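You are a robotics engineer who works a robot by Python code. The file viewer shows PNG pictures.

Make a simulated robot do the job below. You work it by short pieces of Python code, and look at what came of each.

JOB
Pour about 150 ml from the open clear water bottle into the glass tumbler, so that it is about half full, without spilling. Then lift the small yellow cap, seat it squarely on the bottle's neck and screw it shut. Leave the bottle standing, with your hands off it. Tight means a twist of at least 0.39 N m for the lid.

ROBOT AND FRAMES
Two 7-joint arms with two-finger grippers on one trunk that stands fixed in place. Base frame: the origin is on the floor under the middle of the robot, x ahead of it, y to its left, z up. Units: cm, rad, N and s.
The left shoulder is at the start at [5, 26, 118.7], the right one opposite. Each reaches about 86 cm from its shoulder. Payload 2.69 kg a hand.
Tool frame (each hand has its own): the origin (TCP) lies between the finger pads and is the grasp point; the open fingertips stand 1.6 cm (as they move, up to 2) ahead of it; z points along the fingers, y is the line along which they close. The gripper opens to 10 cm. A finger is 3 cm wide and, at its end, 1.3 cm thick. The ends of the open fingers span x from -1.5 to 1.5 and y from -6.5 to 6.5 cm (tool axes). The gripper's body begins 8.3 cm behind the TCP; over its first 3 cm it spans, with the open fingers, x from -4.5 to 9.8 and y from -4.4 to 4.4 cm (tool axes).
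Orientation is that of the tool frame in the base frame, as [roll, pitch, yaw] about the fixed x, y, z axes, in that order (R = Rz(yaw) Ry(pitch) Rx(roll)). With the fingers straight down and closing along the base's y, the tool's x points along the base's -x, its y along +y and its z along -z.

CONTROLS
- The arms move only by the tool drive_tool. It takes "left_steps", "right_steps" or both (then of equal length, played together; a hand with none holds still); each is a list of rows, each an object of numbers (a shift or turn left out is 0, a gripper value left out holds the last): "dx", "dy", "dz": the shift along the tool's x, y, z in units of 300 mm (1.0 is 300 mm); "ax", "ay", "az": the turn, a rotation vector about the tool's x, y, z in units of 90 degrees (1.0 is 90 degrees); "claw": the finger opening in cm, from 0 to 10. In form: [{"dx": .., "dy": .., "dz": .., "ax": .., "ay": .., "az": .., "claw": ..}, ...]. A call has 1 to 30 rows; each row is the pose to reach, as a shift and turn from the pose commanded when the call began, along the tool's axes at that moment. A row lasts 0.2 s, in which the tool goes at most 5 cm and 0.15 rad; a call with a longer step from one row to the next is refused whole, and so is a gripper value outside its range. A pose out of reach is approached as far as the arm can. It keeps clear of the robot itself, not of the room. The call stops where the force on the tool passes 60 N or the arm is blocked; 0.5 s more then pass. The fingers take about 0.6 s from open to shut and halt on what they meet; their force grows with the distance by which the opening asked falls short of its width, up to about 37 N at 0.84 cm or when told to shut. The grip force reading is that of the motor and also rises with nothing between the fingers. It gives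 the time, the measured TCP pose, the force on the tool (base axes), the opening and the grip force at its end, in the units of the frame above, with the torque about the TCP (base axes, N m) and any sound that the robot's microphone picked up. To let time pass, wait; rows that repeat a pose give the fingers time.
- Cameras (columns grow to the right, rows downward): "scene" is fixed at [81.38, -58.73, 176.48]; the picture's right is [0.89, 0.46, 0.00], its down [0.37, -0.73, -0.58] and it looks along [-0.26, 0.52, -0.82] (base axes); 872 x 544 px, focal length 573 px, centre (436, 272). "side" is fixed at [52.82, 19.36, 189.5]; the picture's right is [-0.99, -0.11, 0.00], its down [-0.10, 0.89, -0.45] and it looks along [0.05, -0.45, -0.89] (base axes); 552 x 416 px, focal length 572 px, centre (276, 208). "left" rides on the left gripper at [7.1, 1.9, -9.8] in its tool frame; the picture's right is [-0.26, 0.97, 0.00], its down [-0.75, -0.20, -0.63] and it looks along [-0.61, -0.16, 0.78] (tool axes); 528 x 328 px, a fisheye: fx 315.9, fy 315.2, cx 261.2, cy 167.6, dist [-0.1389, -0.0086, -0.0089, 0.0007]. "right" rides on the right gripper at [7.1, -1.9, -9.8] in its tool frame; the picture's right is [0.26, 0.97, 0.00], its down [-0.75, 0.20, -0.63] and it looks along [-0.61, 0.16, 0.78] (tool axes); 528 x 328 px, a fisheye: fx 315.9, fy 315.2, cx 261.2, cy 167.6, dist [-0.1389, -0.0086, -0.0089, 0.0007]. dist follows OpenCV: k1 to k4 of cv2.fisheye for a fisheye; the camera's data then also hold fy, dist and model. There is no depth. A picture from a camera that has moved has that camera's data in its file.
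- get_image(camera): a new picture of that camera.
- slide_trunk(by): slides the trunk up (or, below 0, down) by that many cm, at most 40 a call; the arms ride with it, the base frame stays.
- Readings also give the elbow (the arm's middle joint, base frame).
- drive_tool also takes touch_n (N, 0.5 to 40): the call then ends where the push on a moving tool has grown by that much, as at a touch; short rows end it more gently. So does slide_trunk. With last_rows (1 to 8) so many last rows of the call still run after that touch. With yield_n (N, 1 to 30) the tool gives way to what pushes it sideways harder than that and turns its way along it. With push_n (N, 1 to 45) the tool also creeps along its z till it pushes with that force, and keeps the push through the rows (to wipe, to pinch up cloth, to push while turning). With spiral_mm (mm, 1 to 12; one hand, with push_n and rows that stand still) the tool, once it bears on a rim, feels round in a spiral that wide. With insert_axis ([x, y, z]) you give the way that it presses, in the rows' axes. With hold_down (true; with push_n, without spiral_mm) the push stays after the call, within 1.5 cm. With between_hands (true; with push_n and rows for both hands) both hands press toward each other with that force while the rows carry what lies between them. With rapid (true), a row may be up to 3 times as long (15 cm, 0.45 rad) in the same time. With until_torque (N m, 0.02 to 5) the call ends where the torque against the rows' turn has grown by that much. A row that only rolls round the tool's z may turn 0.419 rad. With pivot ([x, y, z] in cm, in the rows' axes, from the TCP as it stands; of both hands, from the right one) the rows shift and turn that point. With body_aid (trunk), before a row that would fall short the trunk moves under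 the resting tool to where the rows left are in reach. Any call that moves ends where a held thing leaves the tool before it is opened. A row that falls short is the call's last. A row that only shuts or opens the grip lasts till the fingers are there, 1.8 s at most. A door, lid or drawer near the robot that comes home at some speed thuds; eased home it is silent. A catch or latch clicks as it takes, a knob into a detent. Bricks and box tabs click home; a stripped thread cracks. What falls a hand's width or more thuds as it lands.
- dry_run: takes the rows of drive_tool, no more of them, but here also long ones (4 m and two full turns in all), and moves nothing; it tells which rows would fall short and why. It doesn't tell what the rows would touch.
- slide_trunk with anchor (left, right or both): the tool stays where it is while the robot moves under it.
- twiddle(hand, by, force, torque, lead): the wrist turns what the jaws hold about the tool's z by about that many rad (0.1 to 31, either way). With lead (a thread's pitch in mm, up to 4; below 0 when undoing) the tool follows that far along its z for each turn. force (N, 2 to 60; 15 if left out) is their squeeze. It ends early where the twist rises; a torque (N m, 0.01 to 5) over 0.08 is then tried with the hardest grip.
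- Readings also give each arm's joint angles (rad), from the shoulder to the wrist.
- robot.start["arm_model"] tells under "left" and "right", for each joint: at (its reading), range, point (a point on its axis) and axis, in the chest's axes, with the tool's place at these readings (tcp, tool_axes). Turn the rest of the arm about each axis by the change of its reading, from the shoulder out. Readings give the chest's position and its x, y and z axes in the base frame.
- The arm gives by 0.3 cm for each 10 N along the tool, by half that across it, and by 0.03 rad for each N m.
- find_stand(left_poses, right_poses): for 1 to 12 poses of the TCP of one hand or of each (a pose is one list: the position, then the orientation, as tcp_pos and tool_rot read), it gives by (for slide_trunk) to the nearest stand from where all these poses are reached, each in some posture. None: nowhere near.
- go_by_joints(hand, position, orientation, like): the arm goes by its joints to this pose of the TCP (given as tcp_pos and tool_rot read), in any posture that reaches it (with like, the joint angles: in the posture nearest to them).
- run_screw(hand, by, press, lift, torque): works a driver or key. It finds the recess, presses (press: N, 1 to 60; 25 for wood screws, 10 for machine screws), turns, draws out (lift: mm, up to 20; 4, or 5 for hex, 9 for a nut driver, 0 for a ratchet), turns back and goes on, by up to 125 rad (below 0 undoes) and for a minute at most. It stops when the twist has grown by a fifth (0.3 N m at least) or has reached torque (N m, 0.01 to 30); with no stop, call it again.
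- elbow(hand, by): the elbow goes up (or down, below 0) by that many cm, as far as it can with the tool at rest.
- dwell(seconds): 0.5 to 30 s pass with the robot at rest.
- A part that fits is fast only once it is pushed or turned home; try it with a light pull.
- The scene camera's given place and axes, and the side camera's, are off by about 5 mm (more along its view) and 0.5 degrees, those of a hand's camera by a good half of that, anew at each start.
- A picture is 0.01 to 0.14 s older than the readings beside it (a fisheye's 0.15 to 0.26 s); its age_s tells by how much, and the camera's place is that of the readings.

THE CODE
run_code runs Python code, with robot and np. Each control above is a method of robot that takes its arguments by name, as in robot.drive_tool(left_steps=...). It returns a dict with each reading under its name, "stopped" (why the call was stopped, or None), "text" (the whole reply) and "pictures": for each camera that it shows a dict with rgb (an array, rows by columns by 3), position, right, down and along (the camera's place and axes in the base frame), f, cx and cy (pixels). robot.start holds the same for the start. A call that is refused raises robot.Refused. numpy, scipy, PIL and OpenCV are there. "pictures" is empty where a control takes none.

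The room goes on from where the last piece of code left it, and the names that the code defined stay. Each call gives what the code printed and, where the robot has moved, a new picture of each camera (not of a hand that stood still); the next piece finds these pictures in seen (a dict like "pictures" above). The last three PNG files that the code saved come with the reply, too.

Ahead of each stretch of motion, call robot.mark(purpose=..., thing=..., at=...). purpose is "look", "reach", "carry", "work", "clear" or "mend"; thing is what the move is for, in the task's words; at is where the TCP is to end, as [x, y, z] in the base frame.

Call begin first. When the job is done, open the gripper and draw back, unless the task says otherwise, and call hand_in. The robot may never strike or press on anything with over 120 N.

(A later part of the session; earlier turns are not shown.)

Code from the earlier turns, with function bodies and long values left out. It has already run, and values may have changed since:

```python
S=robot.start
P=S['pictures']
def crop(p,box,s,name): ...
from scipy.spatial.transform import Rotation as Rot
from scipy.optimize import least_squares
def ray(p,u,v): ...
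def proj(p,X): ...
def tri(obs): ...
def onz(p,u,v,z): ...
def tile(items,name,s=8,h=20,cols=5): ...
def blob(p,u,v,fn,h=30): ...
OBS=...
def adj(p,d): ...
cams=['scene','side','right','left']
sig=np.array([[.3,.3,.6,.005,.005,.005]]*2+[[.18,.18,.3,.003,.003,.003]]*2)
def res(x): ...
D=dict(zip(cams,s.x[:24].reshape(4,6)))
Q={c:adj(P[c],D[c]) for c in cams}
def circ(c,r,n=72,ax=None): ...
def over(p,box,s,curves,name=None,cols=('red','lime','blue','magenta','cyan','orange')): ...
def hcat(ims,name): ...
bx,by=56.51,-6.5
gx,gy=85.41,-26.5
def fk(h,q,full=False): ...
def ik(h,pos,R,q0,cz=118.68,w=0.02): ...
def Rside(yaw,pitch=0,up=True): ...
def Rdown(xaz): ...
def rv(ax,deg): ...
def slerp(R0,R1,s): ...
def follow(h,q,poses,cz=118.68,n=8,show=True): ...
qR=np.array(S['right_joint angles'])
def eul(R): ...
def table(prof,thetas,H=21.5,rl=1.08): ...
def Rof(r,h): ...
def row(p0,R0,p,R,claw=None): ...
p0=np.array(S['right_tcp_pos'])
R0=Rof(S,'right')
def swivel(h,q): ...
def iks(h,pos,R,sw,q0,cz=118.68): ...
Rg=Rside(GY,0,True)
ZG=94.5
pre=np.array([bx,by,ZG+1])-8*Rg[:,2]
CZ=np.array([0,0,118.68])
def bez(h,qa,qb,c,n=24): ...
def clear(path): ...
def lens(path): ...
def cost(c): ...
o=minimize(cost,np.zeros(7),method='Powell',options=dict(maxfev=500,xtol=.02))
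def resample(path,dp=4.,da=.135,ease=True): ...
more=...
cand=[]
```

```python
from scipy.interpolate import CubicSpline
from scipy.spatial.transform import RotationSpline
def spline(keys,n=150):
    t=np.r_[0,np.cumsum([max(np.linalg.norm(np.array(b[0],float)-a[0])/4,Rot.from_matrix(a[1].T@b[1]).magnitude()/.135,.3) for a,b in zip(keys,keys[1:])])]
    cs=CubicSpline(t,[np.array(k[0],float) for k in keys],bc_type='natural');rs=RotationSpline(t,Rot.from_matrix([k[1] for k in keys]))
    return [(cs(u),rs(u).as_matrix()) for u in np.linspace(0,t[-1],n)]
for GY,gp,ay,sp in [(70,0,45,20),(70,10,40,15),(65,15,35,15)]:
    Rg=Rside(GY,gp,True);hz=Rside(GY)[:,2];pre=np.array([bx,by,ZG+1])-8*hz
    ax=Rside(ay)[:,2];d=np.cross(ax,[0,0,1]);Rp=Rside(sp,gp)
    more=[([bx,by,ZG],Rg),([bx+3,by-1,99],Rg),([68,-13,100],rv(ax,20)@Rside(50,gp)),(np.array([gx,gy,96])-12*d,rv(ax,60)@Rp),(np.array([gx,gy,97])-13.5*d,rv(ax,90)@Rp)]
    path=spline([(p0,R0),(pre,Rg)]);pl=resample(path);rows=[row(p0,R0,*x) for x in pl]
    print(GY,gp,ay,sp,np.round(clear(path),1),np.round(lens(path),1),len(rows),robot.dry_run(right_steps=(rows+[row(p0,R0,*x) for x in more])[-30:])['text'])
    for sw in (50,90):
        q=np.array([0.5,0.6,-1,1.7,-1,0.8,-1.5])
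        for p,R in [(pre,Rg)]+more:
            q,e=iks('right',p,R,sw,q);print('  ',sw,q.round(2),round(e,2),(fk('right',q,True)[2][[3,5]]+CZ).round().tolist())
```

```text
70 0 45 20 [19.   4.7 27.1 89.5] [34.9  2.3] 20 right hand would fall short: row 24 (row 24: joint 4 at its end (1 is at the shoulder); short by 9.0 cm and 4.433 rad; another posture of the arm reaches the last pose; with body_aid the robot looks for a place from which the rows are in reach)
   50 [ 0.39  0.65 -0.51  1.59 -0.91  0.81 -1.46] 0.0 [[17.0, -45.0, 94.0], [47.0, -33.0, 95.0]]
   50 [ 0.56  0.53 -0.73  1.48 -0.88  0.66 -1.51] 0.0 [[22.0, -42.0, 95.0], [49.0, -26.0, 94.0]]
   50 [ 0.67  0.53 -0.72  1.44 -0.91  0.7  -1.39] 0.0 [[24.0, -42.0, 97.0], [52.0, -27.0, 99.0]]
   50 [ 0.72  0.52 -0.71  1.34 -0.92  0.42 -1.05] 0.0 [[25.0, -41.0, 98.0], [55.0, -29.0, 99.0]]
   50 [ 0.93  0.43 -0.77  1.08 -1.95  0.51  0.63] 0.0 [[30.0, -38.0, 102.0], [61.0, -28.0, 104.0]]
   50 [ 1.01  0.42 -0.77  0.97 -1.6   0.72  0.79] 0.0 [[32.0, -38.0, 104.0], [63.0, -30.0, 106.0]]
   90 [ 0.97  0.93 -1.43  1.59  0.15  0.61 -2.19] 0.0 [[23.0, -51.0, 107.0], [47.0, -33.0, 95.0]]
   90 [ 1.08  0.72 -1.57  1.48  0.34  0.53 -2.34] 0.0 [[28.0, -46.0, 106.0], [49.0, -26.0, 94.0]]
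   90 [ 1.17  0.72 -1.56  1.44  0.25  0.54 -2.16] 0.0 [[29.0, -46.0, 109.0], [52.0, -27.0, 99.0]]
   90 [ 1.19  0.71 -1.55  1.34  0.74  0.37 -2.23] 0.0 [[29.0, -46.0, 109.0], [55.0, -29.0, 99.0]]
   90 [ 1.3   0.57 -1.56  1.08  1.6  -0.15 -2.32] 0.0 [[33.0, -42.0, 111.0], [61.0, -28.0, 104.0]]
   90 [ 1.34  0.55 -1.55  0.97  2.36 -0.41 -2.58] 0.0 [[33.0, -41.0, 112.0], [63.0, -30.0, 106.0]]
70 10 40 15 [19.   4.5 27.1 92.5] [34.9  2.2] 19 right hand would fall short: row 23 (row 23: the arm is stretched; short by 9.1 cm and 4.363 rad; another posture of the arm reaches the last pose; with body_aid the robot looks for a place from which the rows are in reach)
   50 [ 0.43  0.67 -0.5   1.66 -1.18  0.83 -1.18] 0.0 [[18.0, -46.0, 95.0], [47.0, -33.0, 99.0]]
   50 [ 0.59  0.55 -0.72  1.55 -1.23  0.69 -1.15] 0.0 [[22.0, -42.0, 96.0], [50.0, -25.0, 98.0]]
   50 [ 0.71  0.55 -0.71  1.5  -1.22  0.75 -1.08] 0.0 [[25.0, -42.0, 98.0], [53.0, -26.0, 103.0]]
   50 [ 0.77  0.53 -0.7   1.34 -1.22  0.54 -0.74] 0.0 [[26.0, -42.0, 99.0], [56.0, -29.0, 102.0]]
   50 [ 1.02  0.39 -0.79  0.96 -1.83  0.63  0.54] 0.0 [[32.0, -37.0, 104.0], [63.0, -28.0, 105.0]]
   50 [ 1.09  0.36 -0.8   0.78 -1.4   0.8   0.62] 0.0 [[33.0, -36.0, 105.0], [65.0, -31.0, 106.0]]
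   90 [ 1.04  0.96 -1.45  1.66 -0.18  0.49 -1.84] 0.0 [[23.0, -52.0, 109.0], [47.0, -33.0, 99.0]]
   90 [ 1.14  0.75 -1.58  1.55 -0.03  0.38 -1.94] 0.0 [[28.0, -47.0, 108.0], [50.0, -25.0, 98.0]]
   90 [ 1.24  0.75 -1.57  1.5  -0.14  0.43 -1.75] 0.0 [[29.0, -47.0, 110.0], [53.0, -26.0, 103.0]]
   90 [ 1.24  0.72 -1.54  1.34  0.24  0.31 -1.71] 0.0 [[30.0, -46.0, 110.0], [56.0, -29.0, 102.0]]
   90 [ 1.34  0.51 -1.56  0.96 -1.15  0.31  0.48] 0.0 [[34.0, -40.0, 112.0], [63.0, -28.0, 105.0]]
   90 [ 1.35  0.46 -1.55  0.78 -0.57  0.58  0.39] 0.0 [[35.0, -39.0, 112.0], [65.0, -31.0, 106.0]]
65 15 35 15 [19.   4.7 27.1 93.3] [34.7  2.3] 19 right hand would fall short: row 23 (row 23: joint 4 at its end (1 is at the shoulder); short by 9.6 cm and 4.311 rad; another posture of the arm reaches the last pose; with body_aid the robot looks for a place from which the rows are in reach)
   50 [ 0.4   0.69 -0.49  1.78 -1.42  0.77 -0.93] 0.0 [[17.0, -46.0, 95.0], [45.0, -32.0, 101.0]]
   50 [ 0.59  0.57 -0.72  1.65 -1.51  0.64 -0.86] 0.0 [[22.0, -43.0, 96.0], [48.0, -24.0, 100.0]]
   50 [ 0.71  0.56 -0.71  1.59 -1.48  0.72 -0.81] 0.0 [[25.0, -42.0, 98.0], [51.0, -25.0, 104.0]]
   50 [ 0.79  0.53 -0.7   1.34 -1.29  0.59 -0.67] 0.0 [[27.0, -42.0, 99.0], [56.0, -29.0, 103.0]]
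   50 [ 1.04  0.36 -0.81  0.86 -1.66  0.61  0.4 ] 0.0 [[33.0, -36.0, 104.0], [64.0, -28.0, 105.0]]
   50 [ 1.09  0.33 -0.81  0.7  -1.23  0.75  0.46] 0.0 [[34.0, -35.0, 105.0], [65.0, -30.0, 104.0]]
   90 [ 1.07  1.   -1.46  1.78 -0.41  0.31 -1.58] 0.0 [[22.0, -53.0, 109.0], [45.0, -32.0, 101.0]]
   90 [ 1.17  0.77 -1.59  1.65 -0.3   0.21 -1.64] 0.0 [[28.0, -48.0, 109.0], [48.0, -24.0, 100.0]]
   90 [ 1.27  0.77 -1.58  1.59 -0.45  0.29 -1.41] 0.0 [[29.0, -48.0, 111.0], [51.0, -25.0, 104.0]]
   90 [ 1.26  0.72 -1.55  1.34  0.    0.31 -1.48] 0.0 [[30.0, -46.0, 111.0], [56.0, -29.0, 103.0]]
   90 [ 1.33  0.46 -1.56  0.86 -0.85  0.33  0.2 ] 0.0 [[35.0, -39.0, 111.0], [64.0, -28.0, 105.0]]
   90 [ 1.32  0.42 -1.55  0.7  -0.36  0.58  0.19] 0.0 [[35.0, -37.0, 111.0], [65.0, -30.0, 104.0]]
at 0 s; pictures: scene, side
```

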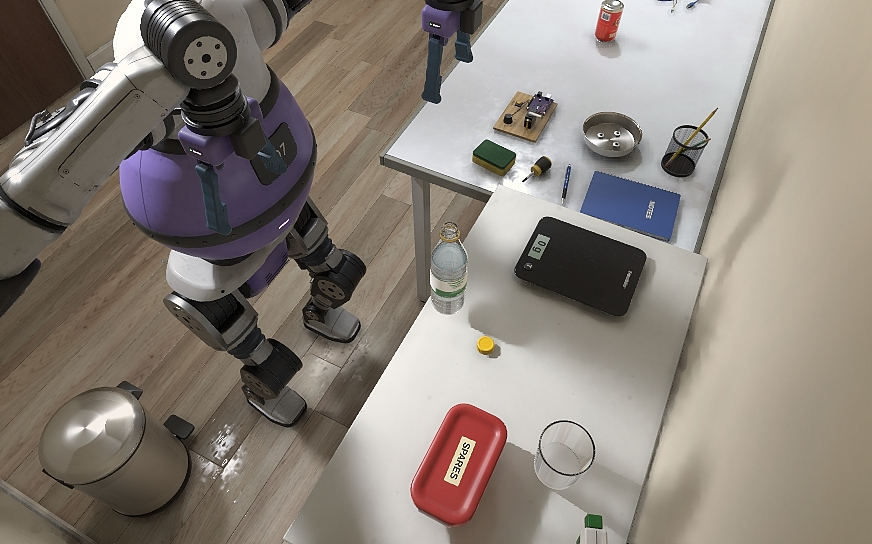

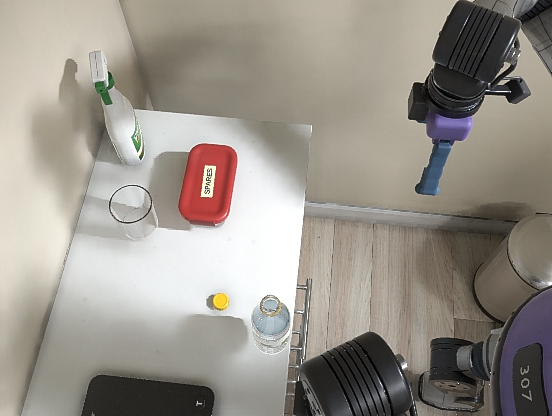

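```python
def mkrows(p0,R0,pl,claws=None):
    out=[];prev=np.zeros(3)
    for i,(p,R) in enumerate(pl):
        r=row(p0,R0,p,R,None if claws is None else claws[i]);a=np.array([r['ax'],r['ay'],r['az']]);n=np.linalg.norm(a)
        if n>1e-6:
            a=min([a+k*4*a/n for k in(-2,-1,0,1)],key=lambda v:np.linalg.norm(v-prev))
        prev=a;r['ax'],r['ay'],r['az']=map(float,a);out.append(r)
    return out
def dls(h,q,path,cz=118.68):
    q=np.array(q,float);qs=[]
    for p,R in path:
        for it in range(3):
            T,A=fk(h,q);e=np.r_[(np.array(p)-[0,0,cz]-T)/30,Rot.from_matrix(R@A.T).as_rotvec()];J=np.zeros((6,7))
            for j in range(7):
                dq=q.copy();dq[j]+=1e-4;T2,A2=fk(h,dq);J[:,j]=np.r_[(T2-T)/30,Rot.from_matrix(A2@A.T).as_rotvec()]/1e-4
            q=q+J.T@np.linalg.solve(J@J.T+1e-4*np.eye(6),e)
        qs.append(q)
    return np.array(qs)
for GY,gp,ay,sp in [(75,10,45,20),(80,10,50,20),(75,15,45,15)]:
    Rg=Rside(GY,gp,True);hz=Rside(GY)[:,2];pre=np.array([bx,by,ZG+1])-8*hz
    ax=Rside(ay)[:,2];d=np.cross(ax,[0,0,1]);Rp=Rside(sp,gp)
    more=[([bx,by,ZG],Rg),([bx+3,by-1,99],Rg),([68,-13,100],rv(ax,20)@Rside(60,gp)),(np.array([gx,gy,96])-12*d,rv(ax,60)@Rp),(np.array([gx,gy,97])-13.5*d,rv(ax,90)@Rp)]
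    path=spline([(p0,R0),(pre,Rg)],40);pl=resample(path)
    print(GY,gp,ay,sp,np.round(clear(path),1),robot.dry_run(right_steps=mkrows(p0,R0,pl+more))['text'])
    q=dls('right',qR,path)[-1];prev=(pre,Rg);print('  ',q.round(2),round(swivel('right',q)))
    for k in more:
        qs=dls('right',q,spline([prev,k],12));q=qs[-1];prev=k;print('  ',q.round(2),round(swivel('right',q)),qs[:,5].min().round(2),(fk('right',q,True)[2][5]+CZ).round())
```

```text
75 10 45 20 [19.1  4.2 27.1 92.5] every row is in reach
   [ 1.01  0.92 -1.37  1.56 -0.3   0.64 -1.75] 87
   [ 1.05  0.72 -1.41  1.48 -0.34  0.53 -1.72] 83 0.53 [ 51. -26.  98.]
   [ 1.17  0.71 -1.43  1.42 -0.34  0.59 -1.62] 84 0.53 [ 54. -27. 103.]
   [ 1.15  0.66 -1.36  1.17 -0.16  0.59 -1.44] 82 0.59 [ 59. -31. 102.]
   [ 1.55  0.48 -2.06  0.93  0.04  0.3  -0.38] 116 0.29 [ 63. -30. 105.]
   [ 1.54  0.41 -2.11  0.73  0.2   0.68 -0.  ] 120 0.3 [ 65. -32. 106.]
80 10 50 20 [19.1  3.9 27.1 92.5] every row is in reach
   [ 1.05  0.87 -1.38  1.45 -0.31  0.79 -1.75] 87
   [ 1.07  0.69 -1.42  1.4  -0.34  0.66 -1.73] 84 0.66 [ 53. -26.  98.]
   [ 1.18  0.68 -1.43  1.34 -0.34  0.72 -1.64] 84 0.66 [ 56. -27. 103.]
   [ 1.18  0.66 -1.39  1.17 -0.17  0.59 -1.4 ] 84 0.59 [ 59. -31. 102.]
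   [ 1.61  0.47 -2.15  0.93 -0.03  0.38 -0.27] 120 0.34 [ 63. -31. 107.]
   [ 1.56  0.38 -2.17  0.62  0.12  0.84  0.08] 123 0.38 [ 67. -34. 107.]
75 15 45 15 [19.1  4.1 27.1 93.3] every row is in reach
   [ 1.08  0.93 -1.41  1.59 -0.42  0.61 -1.61] 88
   [ 1.12  0.73 -1.47  1.51 -0.47  0.5  -1.56] 86 0.5 [ 51. -26. 100.]
   [ 1.23  0.72 -1.48  1.44 -0.46  0.57 -1.47] 86 0.5 [ 54. -27. 104.]
   [ 1.2   0.66 -1.4   1.16 -0.27  0.61 -1.3 ] 84 0.57 [ 59. -31. 103.]
   [ 1.61  0.43 -2.15  0.86 -0.14  0.42 -0.1 ] 121 0.36 [ 65. -30. 107.]
   [ 1.5   0.32 -2.08  0.5   0.04  0.9   0.15] 119 0.42 [ 67. -33. 107.]
at 0 s; pictures: scene, side
```

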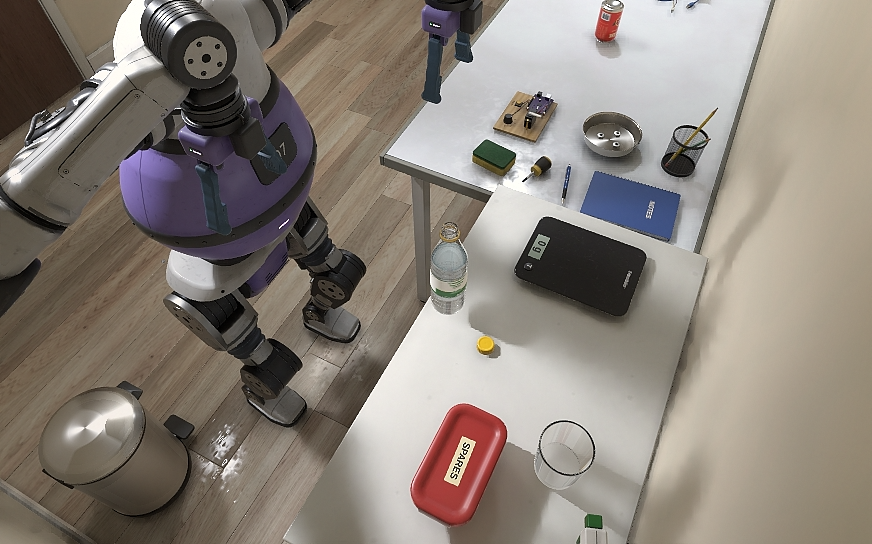

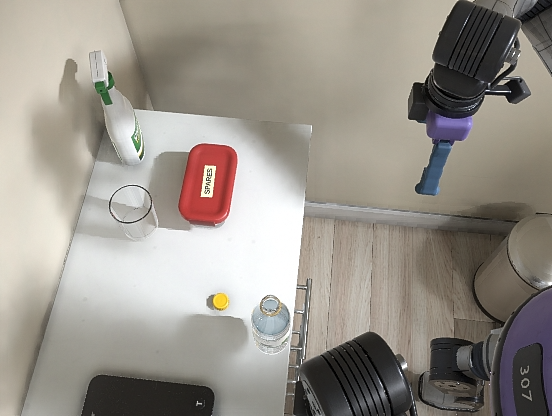

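```python
CMD={h:(np.array(S[h+'_tcp_pos']),Rof(S,h)) for h in('left','right')}
LAST=S
def brief(r,hs):
    print('t',r['t'],'stopped',r['stopped'],'chest',r['chest position'][2],{k:r[k] for k in r if 'sound' in k or 'heard' in k})
    for h in hs: print(' ',h,{k[len(h)+1:]:r[k] for k in r if k.startswith(h+'_')})
def go(h,pl,claws=None,show=True,**kw):
    global LAST
    rows=mkrows(*CMD[h],pl,claws)
    r=robot.drive_tool(**{h+'_steps':rows},**kw);LAST=r
    CMD[h]=(np.array(pl[-1][0],float),pl[-1][1]) if not r['stopped'] else (np.array(r[h+'_tcp_pos']),Rof(r,h))
    if show:
        brief(r,[h]);print('  off',(np.array(r[h+'_tcp_pos'])-pl[-1][0]).round(2),np.degrees(Rot.from_matrix(Rof(r,h)@pl[-1][1].T).as_rotvec()).round(2))
    return r
GY,gp=75,10
Rg=Rside(GY,gp,True);hz=Rside(GY)[:,2];pre=np.array([bx,by,ZG+.7])-8*hz
path=spline([CMD['right'],(pre+[-5,-6,5],slerp(R0,Rg,.75)),(pre,Rg)],60);pl=resample(path);print(clear(path),len(pl))
dr=robot.dry_run(right_steps=mkrows(*CMD['right'],pl))['text'];print(dr)
if dr.startswith('every') and clear(path)[1]>4:
    robot.mark(purpose='reach',thing='water bottle',at=[bx,by,ZG])
    r=go('right',pl);print(r['text'],r['pictures'].keys())
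```

```text
(np.float64(21.591314972349057), np.float64(5.757838241399791), np.float64(27.08003566766059), np.float64(92.20964498608059)) 19
every row is in reach
t 4.3 stopped None chest 118.7 {}
  right {'tcp_pos': [54.33, -14.17, 95.05], 'tool_rot': [-3.132, -1.398, 1.296], 'contact_force': [0.2, -0.4, 0.2], 'moment': [0.03, 0.02, -0.02], 'opening': 10.0, 'gripper_force': 0.1, 'joint angles': [1.044, 0.918, -1.431, 1.56, -0.227, 0.634, -1.813], 'elbow': [23.59, -51.09, 108.15]}
  off [-0.11  0.06 -0.15] [ 0.12  0.07 -0.2 ]
t: 4.3
left_tcp_pos: [47.48, 10.62, 122.01]
left_tool_rot: [-3.14, -0.001, -3.141]
left_contact_force: [-0.1, 0.3, 0.3]
left_moment: [0.0, 0.01, 0.0]
left_opening: 9.98
left_gripper_force: 0.0
left_joint angles: [2.239, 0.396, -1.801, 1.461, -0.969, 1.688, -2.114]
left_elbow: [29.68, 36.8, 137.79]
right_tcp_pos: [54.33, -14.17, 95.05]
right_tool_rot: [-3.132, -1.398, 1.296]
right_contact_force: [0.2, -0.4, 0.2]
right_moment: [0.03, 0.02, -0.02]
right_opening: 10.0
right_gripper_force: 0.1
right_joint angles: [1.044, 0.918, -1.431, 1.56, -0.227, 0.634, -1.813]
right_elbow: [23.59, -51.09, 108.15]
right joints allow a turn about the tool's z of: [5.585, -1.745]
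trunk travel left (down, up): [-24.5, 7.8]
chest position: [-0.02, 0.03, 118.7]
chest axes: [[1.0, 0.0, 0.0001], [0.0, 1.0, 0.0], [-0.0001, 0.0, 1.0]] dict_keys([])
at 4 s; pictures: scene, right, side
```

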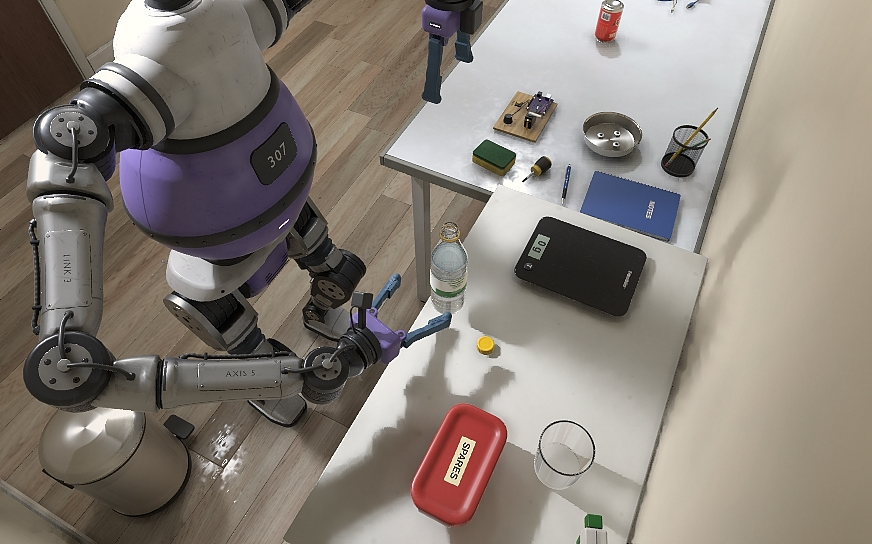

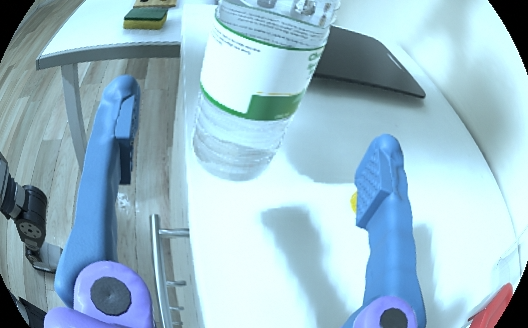

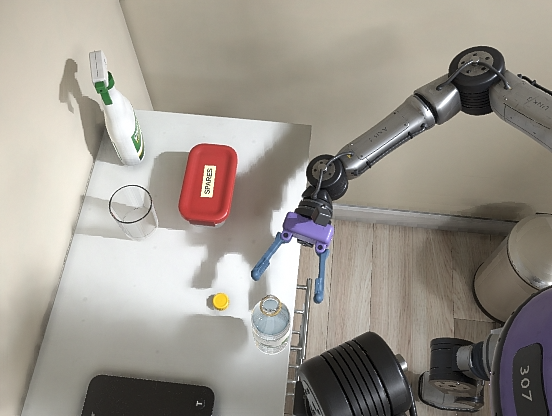

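```python
P1=dict(seen);r1=r
Q1={c:adj(P1[c],D[c]) for c in P1}
cs=[circ([bx,by,z],r_) for z,r_ in [(85.7,3.0),(91.45,3.17),(96.55,3.17)]]
over(Q1['right'],(150,0,400,240),4,cs+[circ([66.68,-12.24,86.5],1.5)],'a.png')
T=np.array(r['right_tcp_pos']);A=Rof(r,'right')
def fing(T,A,w=5):
    return [T+np.array([[x,s_*w,1.6] for x in np.linspace(-1.5,1.5,12)]+[[1.5,s_*w,z] for z in np.linspace(-2,1.6,12)])@A.T for s_ in(-1,1)]
hcat([over(Q1['scene'],(370,260,465,350),8,fing(T,A)),over(Q1['side'],(240,230,335,320),8,fing(T,A))],'b.png')
```

```text
at 4 s; pictures: a.png, b.png
```

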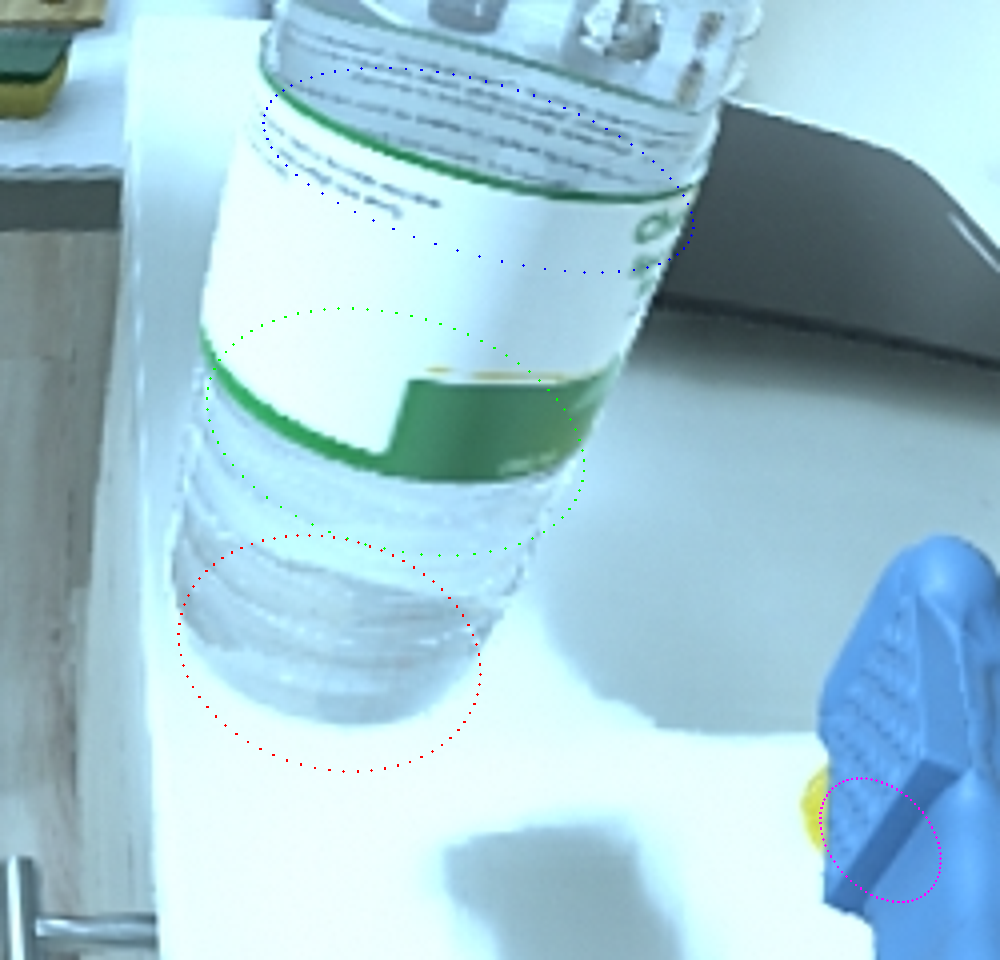

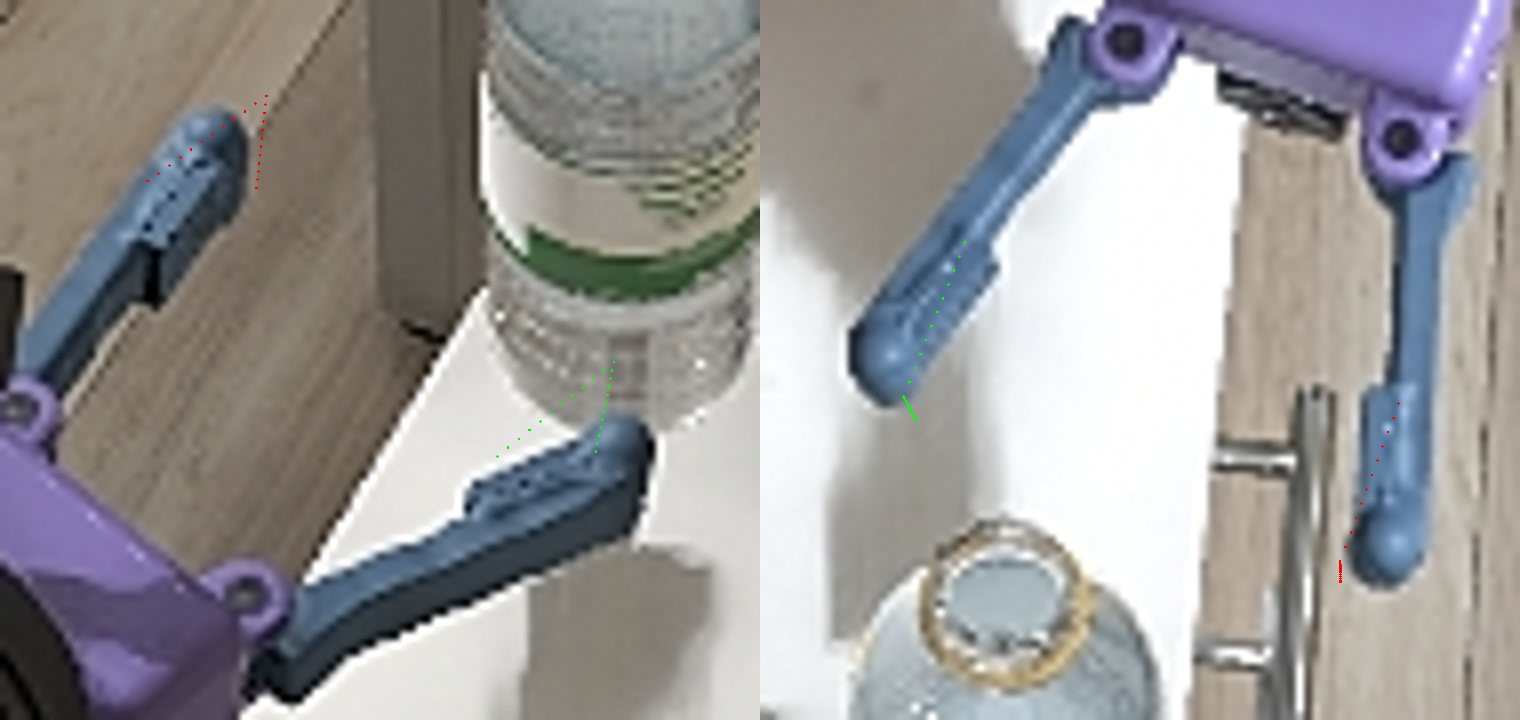

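```python
it=[(P1['right'],111,295,'r pinA'),(P1['right'],394,320,'r pinB'),(P['left'],135,320,'l pinA'),(P['left'],399,295,'l pinB'),(P1['right'],154,216,'handle end'),(P1['right'],183,8,'FL'),
(P1['right'],37,62,'desk corner'),(P['scene'],380,156,'desk'),(P['right'],483,34,'desk'),(P['side'],309.5,279,'handle'),(P['right'],256,60.5,'handle'),(P['left'],114.5,67,'handle')]
tile(it,'a.png',s=6,h=30,cols=4)
hcat([over(Q['right'],(305,130,375,185),10,[]),over(Q['left'],(130,75,200,130),10,[])],'b.png')
hcat([over(Q['scene'],(420,260,480,320),12,[]),over(Q['side'],(240,305,300,365),12,[])],'c.png')
```

```text
at 4 s; pictures: a.png, b.png, c.png
```

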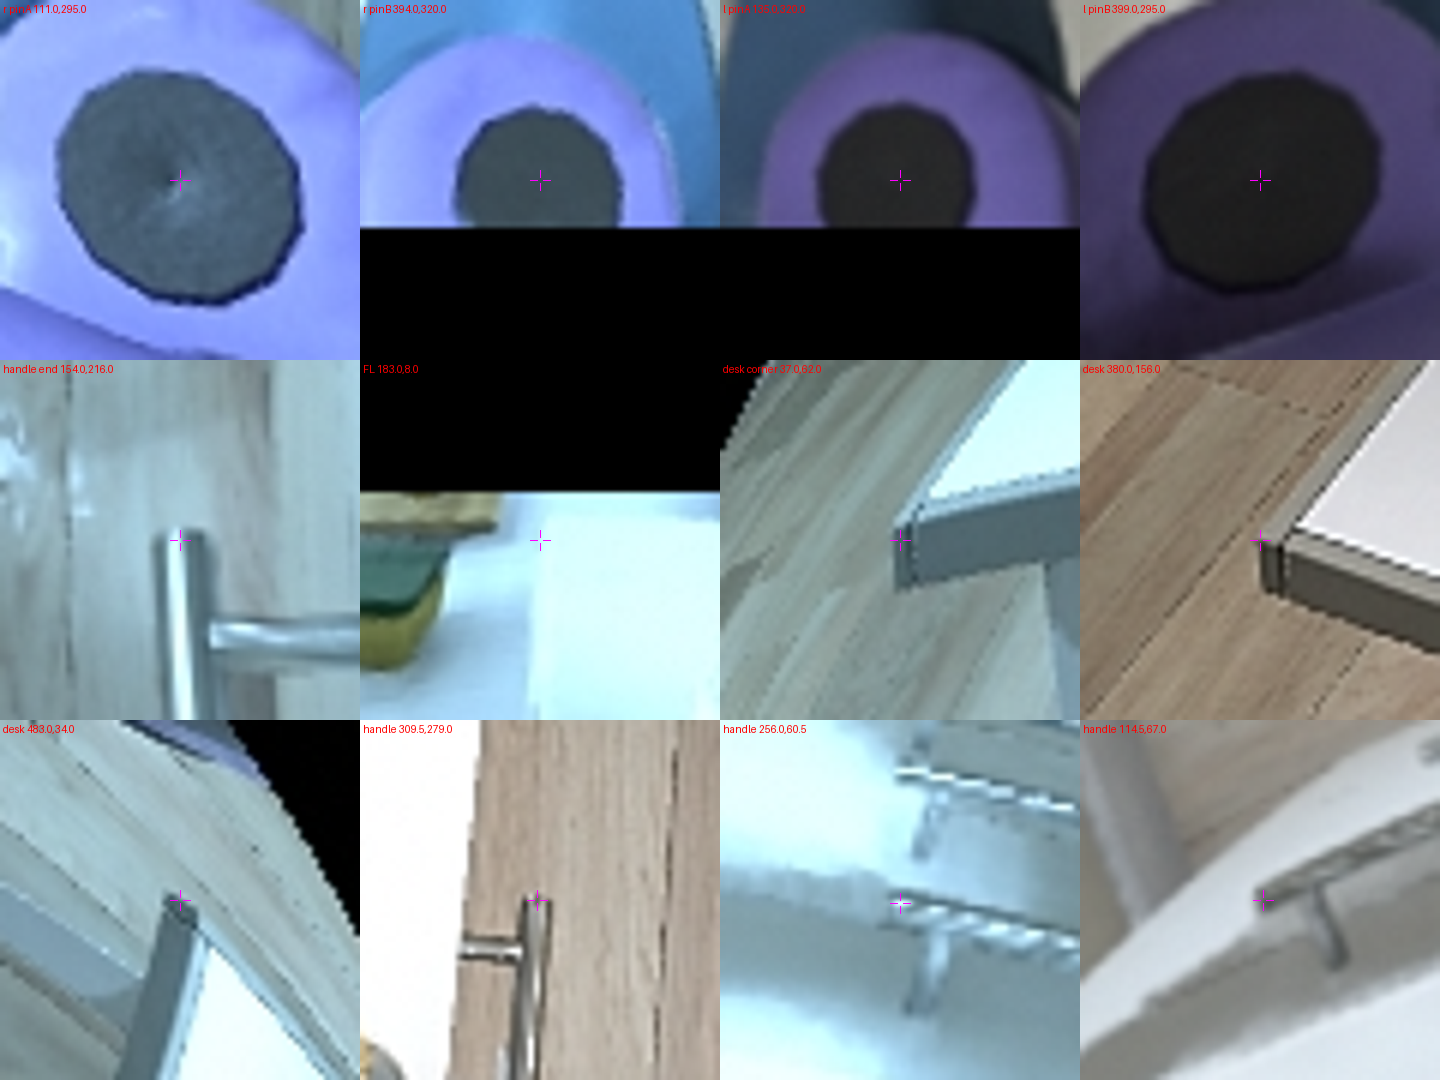

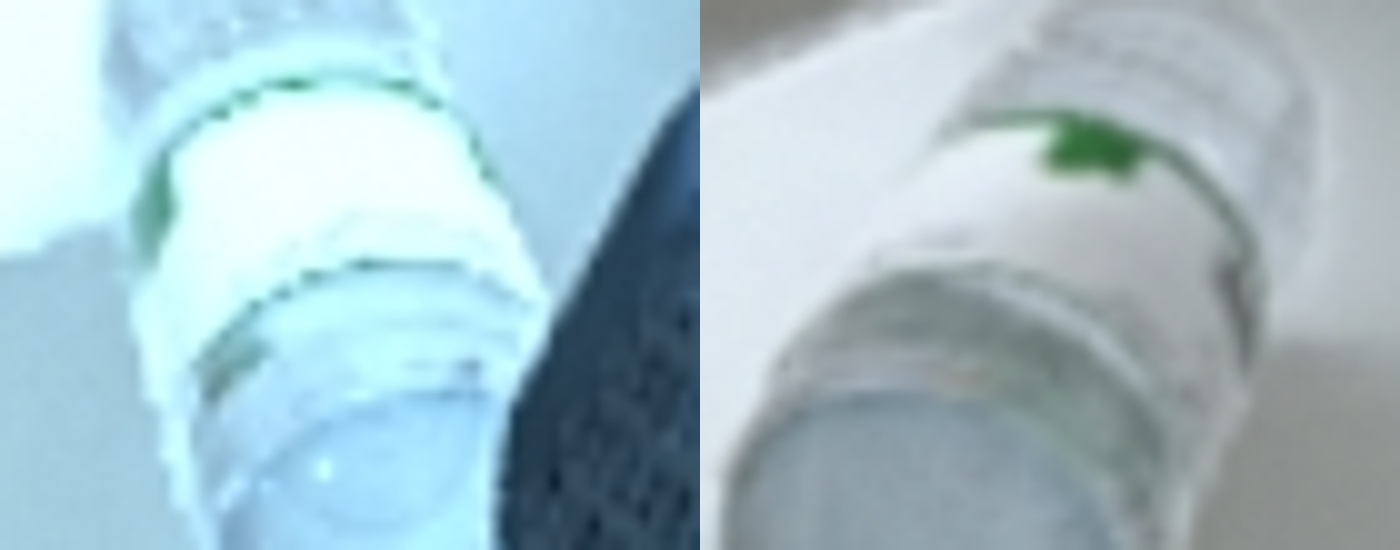

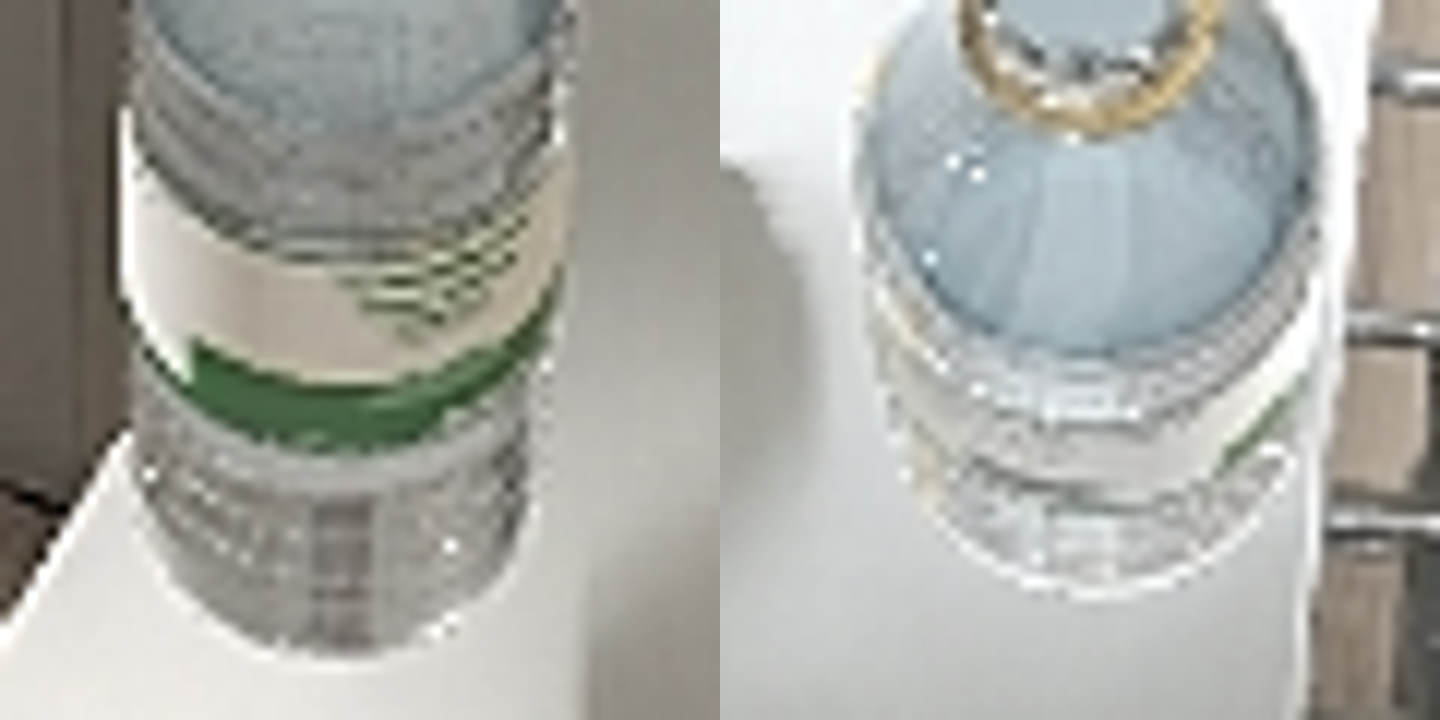

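```python
def tp(r,h): return (np.array(r[h+'_tcp_pos']),Rof(r,h))
PIC={'scene':('scene',P['scene']),'side':('side',P['side']),'right':('right',P['right']),'left':('left',P['left']),'r1':('right',P1['right'])}
OBS['FL']['r1']=(183,4.6)
OBS['desk']={'r1':(41.5,55.3),'scene':(385.7,154.2),'right':(488,41.7)}
OBS['handle']={'side':(309.5,278.8),'right':(254.8,61.3),'left':(113.4,67)}
def px(o,s,l,dx=0): return np.array([[o[0]+(x-dx)/s,o[1]+y/s] for x,y in l])
LT={'r1':px((150,0),4,[(265,65),(300,106),(400,152),(500,183),(600,197),(680,194)]),
'right':px((305,130),10,[(215,340),(255,305),(320,277),(400,262),(460,266)]),
'left':px((130,75),10,[(1000,265),(1080,300),(1140,350)],700),
'scene':px((420,260),12,[(170,195),(250,248),(340,262),(440,243)]),
'side':px((240,305),12,[(1000,410),(1100,429),(1190,405)],720)}
LB={'r1':px((150,0),4,[(205,342),(250,402),(320,441),(375,461),(450,474),(520,470),(575,445)]),
'right':px((305,130),10,[(180,140),(245,97),(300,82),(400,85),(440,105),(485,170)]),
'left':px((130,75),10,[(990,121),(1040,116),(1170,157),(1230,215),(1255,265)],700),
'scene':px((420,260),12,[(140,340),(180,390),(250,432),(340,447),(430,428),(520,360)]),
'side':px((240,305),12,[(1000,482),(1100,504),(1180,490),(1240,452)],720)}
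PIN=[('r1',tp(r1,'right'),-1,(110.9,296.3)),('r1',tp(r1,'right'),1,(393.8,322.5)),('right',tp(S,'right'),-1,(110.9,296.3)),('right',tp(S,'right'),1,(393.8,322.5)),
('left',tp(S,'left'),-1,(134.4,321.7)),('left',tp(S,'left'),1,(399.4,295.4)),
('scene',tp(r1,'right'),-1,(372.1,311.5)),('scene',tp(r1,'right'),1,(400.6,334.6)),('side',tp(r1,'right'),1,(285.9,235.1)),('side',tp(r1,'right'),-1,(320.4,247.4))]
for n,r_,h in [('right',S,'right'),('r1',r1,'right'),('left',S,'left')]:
    T,A=tp(r_,h);p=PIC[n][1];print(n,(A.T@(p['position']-T)).round(2),(A.T@p['along']).round(4))
def cdist(p,C,uv):
    c=proj(p,C);a=c[:-1];e=c[1:]-a;out=[]
    for q in uv:
        t=np.clip(((q-a)*e).sum(1)/(e*e).sum(1),0,1);dd=np.linalg.norm(a+t[:,None]*e-q,axis=1);i=dd.argmin()
        out.append(dd[i]*np.sign(e[i,0]*(q-a[i])[1]-e[i,1]*(q-a[i])[0]))
    return np.array(out)
names=list(OBS);nP=len(names)
X0=np.array([tri([(PIC[c][1],*uv) for c,uv in OBS[n].items()])[0] for n in names])
hp=['right','r1','left']
def unpack(x):
    Dd=dict(zip(cams,x[:24].reshape(4,6)));N=dict(zip(hp,x[24:42].reshape(3,6)))
    return Dd,N,{n:adj(p,Dd[c]+N.get(n,0)) for n,(c,p) in PIC.items()},x[42:42+3*nP].reshape(-1,3),x[42+3*nP:]
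def res(x):
    Dd,N,Q,X,E=unpack(x);r=[]
    for j,n in enumerate(names):
        for c,uv in OBS[n].items(): r+=list((proj(Q[c],X[j])[0]-uv)/(0.9 if n in('FR','FL','BL','T','handle') else .4))
    for c in LT:
        r+=list(cdist(Q[c],circ([E[0],E[1],E[3]],E[2]),LT[c])/.6)+list(cdist(Q[c],circ([E[0],E[1],E[4]],E[2]),LB[c])/.6)
    for c,(T,A),sg,uv in PIN: r+=list((proj(Q[c],T+A@(E[5:8]*[1,sg,1]))[0]-uv)/(.6 if c in('scene','side') else 2))
    r+=list((X[names.index('ring'),:2]-E[:2])/.03)
    r+=list((x[:24].reshape(4,6)/sig).ravel())+list((x[24:42].reshape(3,6)/[.06,.06,.06,.0015,.0015,.0015]).ravel()); r+=[(X[0,2]-X[1,2])/.05,(X[0,2]-X[2,2])/.05]
    return np.array(r)
s=least_squares(res,np.r_[np.zeros(42),X0.ravel(),bx,by,3.2,97.3,92.4,1.8,2.9,-7.5],x_scale='jac')
D,N,Q,X,E=unpack(s.x);print(s.cost,len(s.fun),{c:D[c].round(4) for c in D})
cov=np.sqrt(np.diag(np.linalg.inv(s.jac.T@s.jac)))
for j,n in enumerate(names):print(n,X[j].round(2),cov[42+3*j:45+3*j].round(2))
print(E.round(2),cov[-8:].round(2))
```

```text
right [ 7.1  -1.9  -9.52] [-0.6083  0.1638  0.7766]
r1 [ 7.25 -1.75 -9.75] [-0.6082  0.1631  0.7768]
left [ 7.08  1.85 -9.92] [-0.609  -0.1631  0.7762]
37.17115461470159 181 {'scene': array([-5.485e-01, -7.150e-02,  1.663e-01,  3.800e-03, -5.000e-04,
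        5.500e-03]), 'side': array([ 0.0404, -0.2682, -0.0665,  0.002 , -0.0003, -0.005 ]), 'right': array([ 1.194e-01,  3.268e-01, -1.610e-02, -3.500e-03,  1.800e-03,
        2.000e-04]), 'left': array([-0.0771, -0.029 , -0.2272, -0.0031,  0.0007,  0.    ])}
FR [ 52.95 -53.92  86.23] [0.12 0.18 0.16]
FL [52.67 25.62 86.22] [0.13 0.19 0.16]
BL [97.39 25.89 86.23] [0.23 0.25 0.17]
lab [ 71.82 -34.04  92.55] [0.09 0.11 0.15]
dis [67.06 11.86 88.02] [0.1  0.11 0.16]
T [67.13  6.47 88.29] [0.13 0.13 0.24]
cap [ 66.36 -12.07  87.43] [0.08 0.1  0.15]
rim [ 84.89 -26.23  95.16] [0.12 0.11 0.16]
ring [ 56.3   -6.45 105.93] [0.06 0.08 0.13]
desk [19.28 33.23 74.68] [0.23 0.41 0.35]
handle [ 50.1  -22.39  75.92] [0.15 0.17 0.39]
[56.29 -6.48  3.23 97.39 92.72  1.33  3.18 -7.65] [0.05 0.08 0.03 0.09 0.1  0.1  0.05 0.1 ]
at 4 s; pictures: none, as the robot has not moved
```

```python
ZT=86.2;bx,by=56.29,-6.48;gx,gy,gz=84.89,-26.23,95.16;ZG=95.0
CMD['right']=(CMD['right'][0]+[-.08,0,-.13],CMD['right'][1])
G=np.array([bx,by,ZG])+0.2*hz
robot.mark(purpose='reach',thing='water bottle',at=G.round(1).tolist())
pl=resample(spline([CMD['right'],(G,Rg)],20),dp=2.2)
n=len(pl);pl+=[(G,Rg)]*3
r=go('right',pl,[10]*(n-1)+[9,7.6,6.8,6.1])
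```

```text
t 7.2 stopped None chest 118.63 {}
  right {'tcp_pos': [56.42, -6.25, 95.0], 'tool_rot': [-3.134, -1.4, 1.302], 'contact_force': [0.7, -0.2, -0.2], 'mean force': [0.15, 0.18, 0.12], 'moment': [0.01, 0.03, 0.02], 'opening': 6.2, 'gripper_force': 3.6, 'joint angles': [1.101, 0.728, -1.484, 1.496, -0.241, 0.51, -1.775], 'elbow': [28.35, -46.42, 107.08]}
  off [0.08 0.04 0.  ] [0.23 0.02 0.03]
at 7 s; pictures: scene, right, side
```

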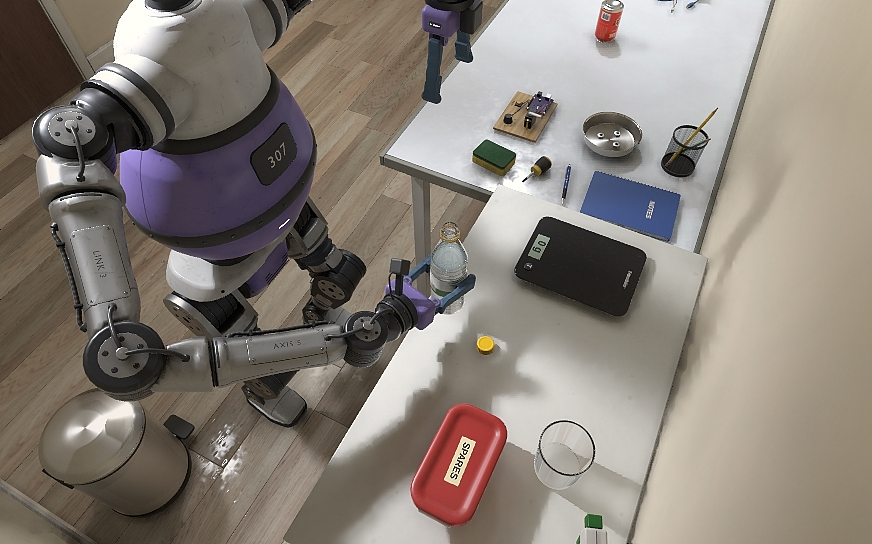

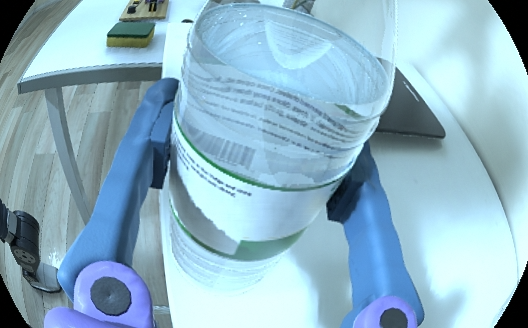

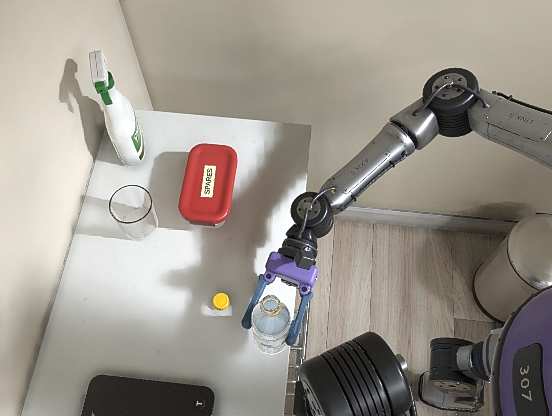

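```python
P2=dict(seen);r2=r
robot.mark(purpose='carry',thing='water bottle',at=(G+[1,-.4,4.5]).round(1).tolist())
r=go('right',[(G,Rg)],[5.62])
if r['right_gripper_force']>13:
    r=go('right',[(G+[0,0,.3],Rg),(G+[0,0,1.1],Rg),(G+[.1,0,2.3],Rg),(G+[.5,-.2,3.6],Rg),(G+[1,-.4,4.5],Rg)])
```

```text
t 7.8 stopped None chest 118.63 {}
  right {'tcp_pos': [56.4, -6.21, 95.0], 'tool_rot': [-3.136, -1.399, 1.303], 'contact_force': [2.0, -1.2, -0.3], 'mean force': [0.75, -0.9, 0.74], 'moment': [-0.08, 0.02, 0.03], 'opening': 5.99, 'gripper_force': 14.6, 'joint angles': [1.101, 0.728, -1.485, 1.497, -0.241, 0.506, -1.775], 'elbow': [28.35, -46.42, 107.08]}
  off [0.06 0.08 0.  ] [ 0.17  0.01 -0.03]
t 9.3 stopped None chest 118.63 {}
  right {'tcp_pos': [57.36, -6.68, 99.49], 'tool_rot': [-3.128, -1.401, 1.297], 'contact_force': [-0.4, -0.5, -5.0], 'moment': [0.01, 0.0, 0.0], 'opening': 5.99, 'gripper_force': 14.2, 'joint angles': [1.21, 0.756, -1.51, 1.534, -0.26, 0.506, -1.663], 'elbow': [28.81, -47.26, 109.84]}
  off [ 0.02  0.01 -0.01] [0.3  0.06 0.08]
at 9 s; pictures: scene, right, side
```

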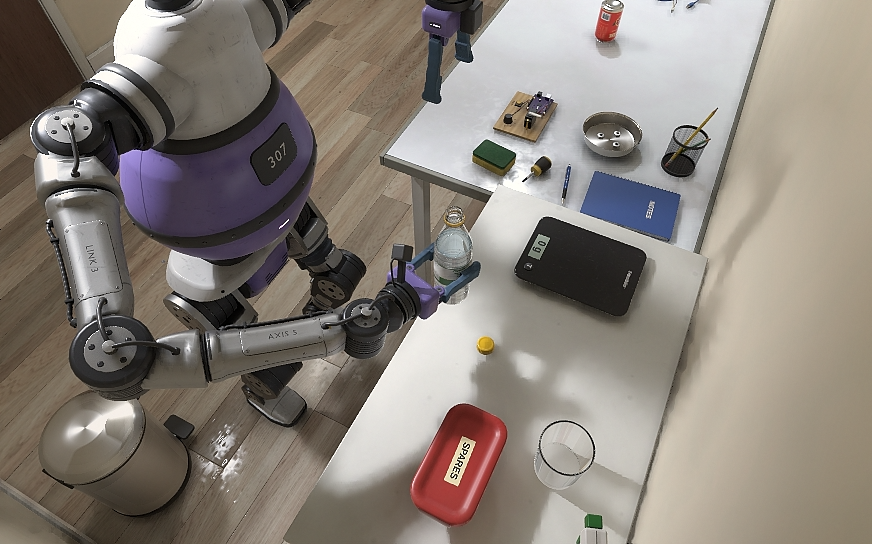

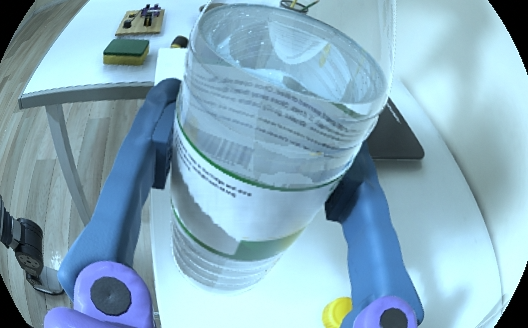

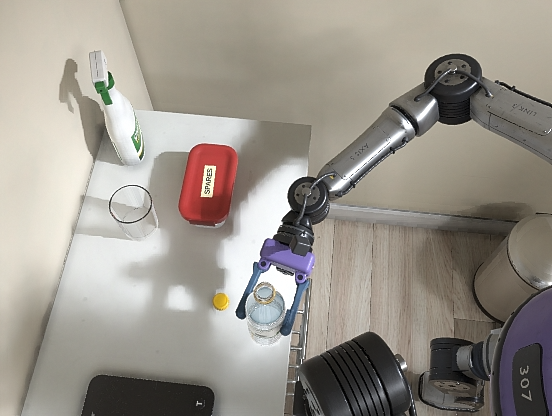

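```python
P3=dict(seen);r3=r
Q3={c:adj(P3[c],D[c]) for c in P3};Q2={c:adj(P2[c],D[c]) for c in P2}
o3=np.array([1,-.4,4.5])
BP=[(86.8,3.1),(92.72,3.23),(97.39,3.23),(100.6,3.0),(105.93,1.62),(107.4,1.27)]
cs=[circ([bx,by,z],r_) for z,r_ in BP];cs3=[c+o3 for c in cs]
over(Q3['right'],(140,0,420,310),3.5,cs3+[circ([66.36,-12.07,87.43],1.5)],'a.png')
hcat([over(Q['scene'],(420,210,480,300),11,cs),over(Q3['scene'],(425,195,485,285),11,cs3)],'b.png')
hcat([over(Q['side'],(240,280,305,360),11,cs),over(Q3['side'],(235,270,300,350),11,cs3)],'c.png')
```

```text
at 9 s; pictures: a.png, b.png, c.png
```

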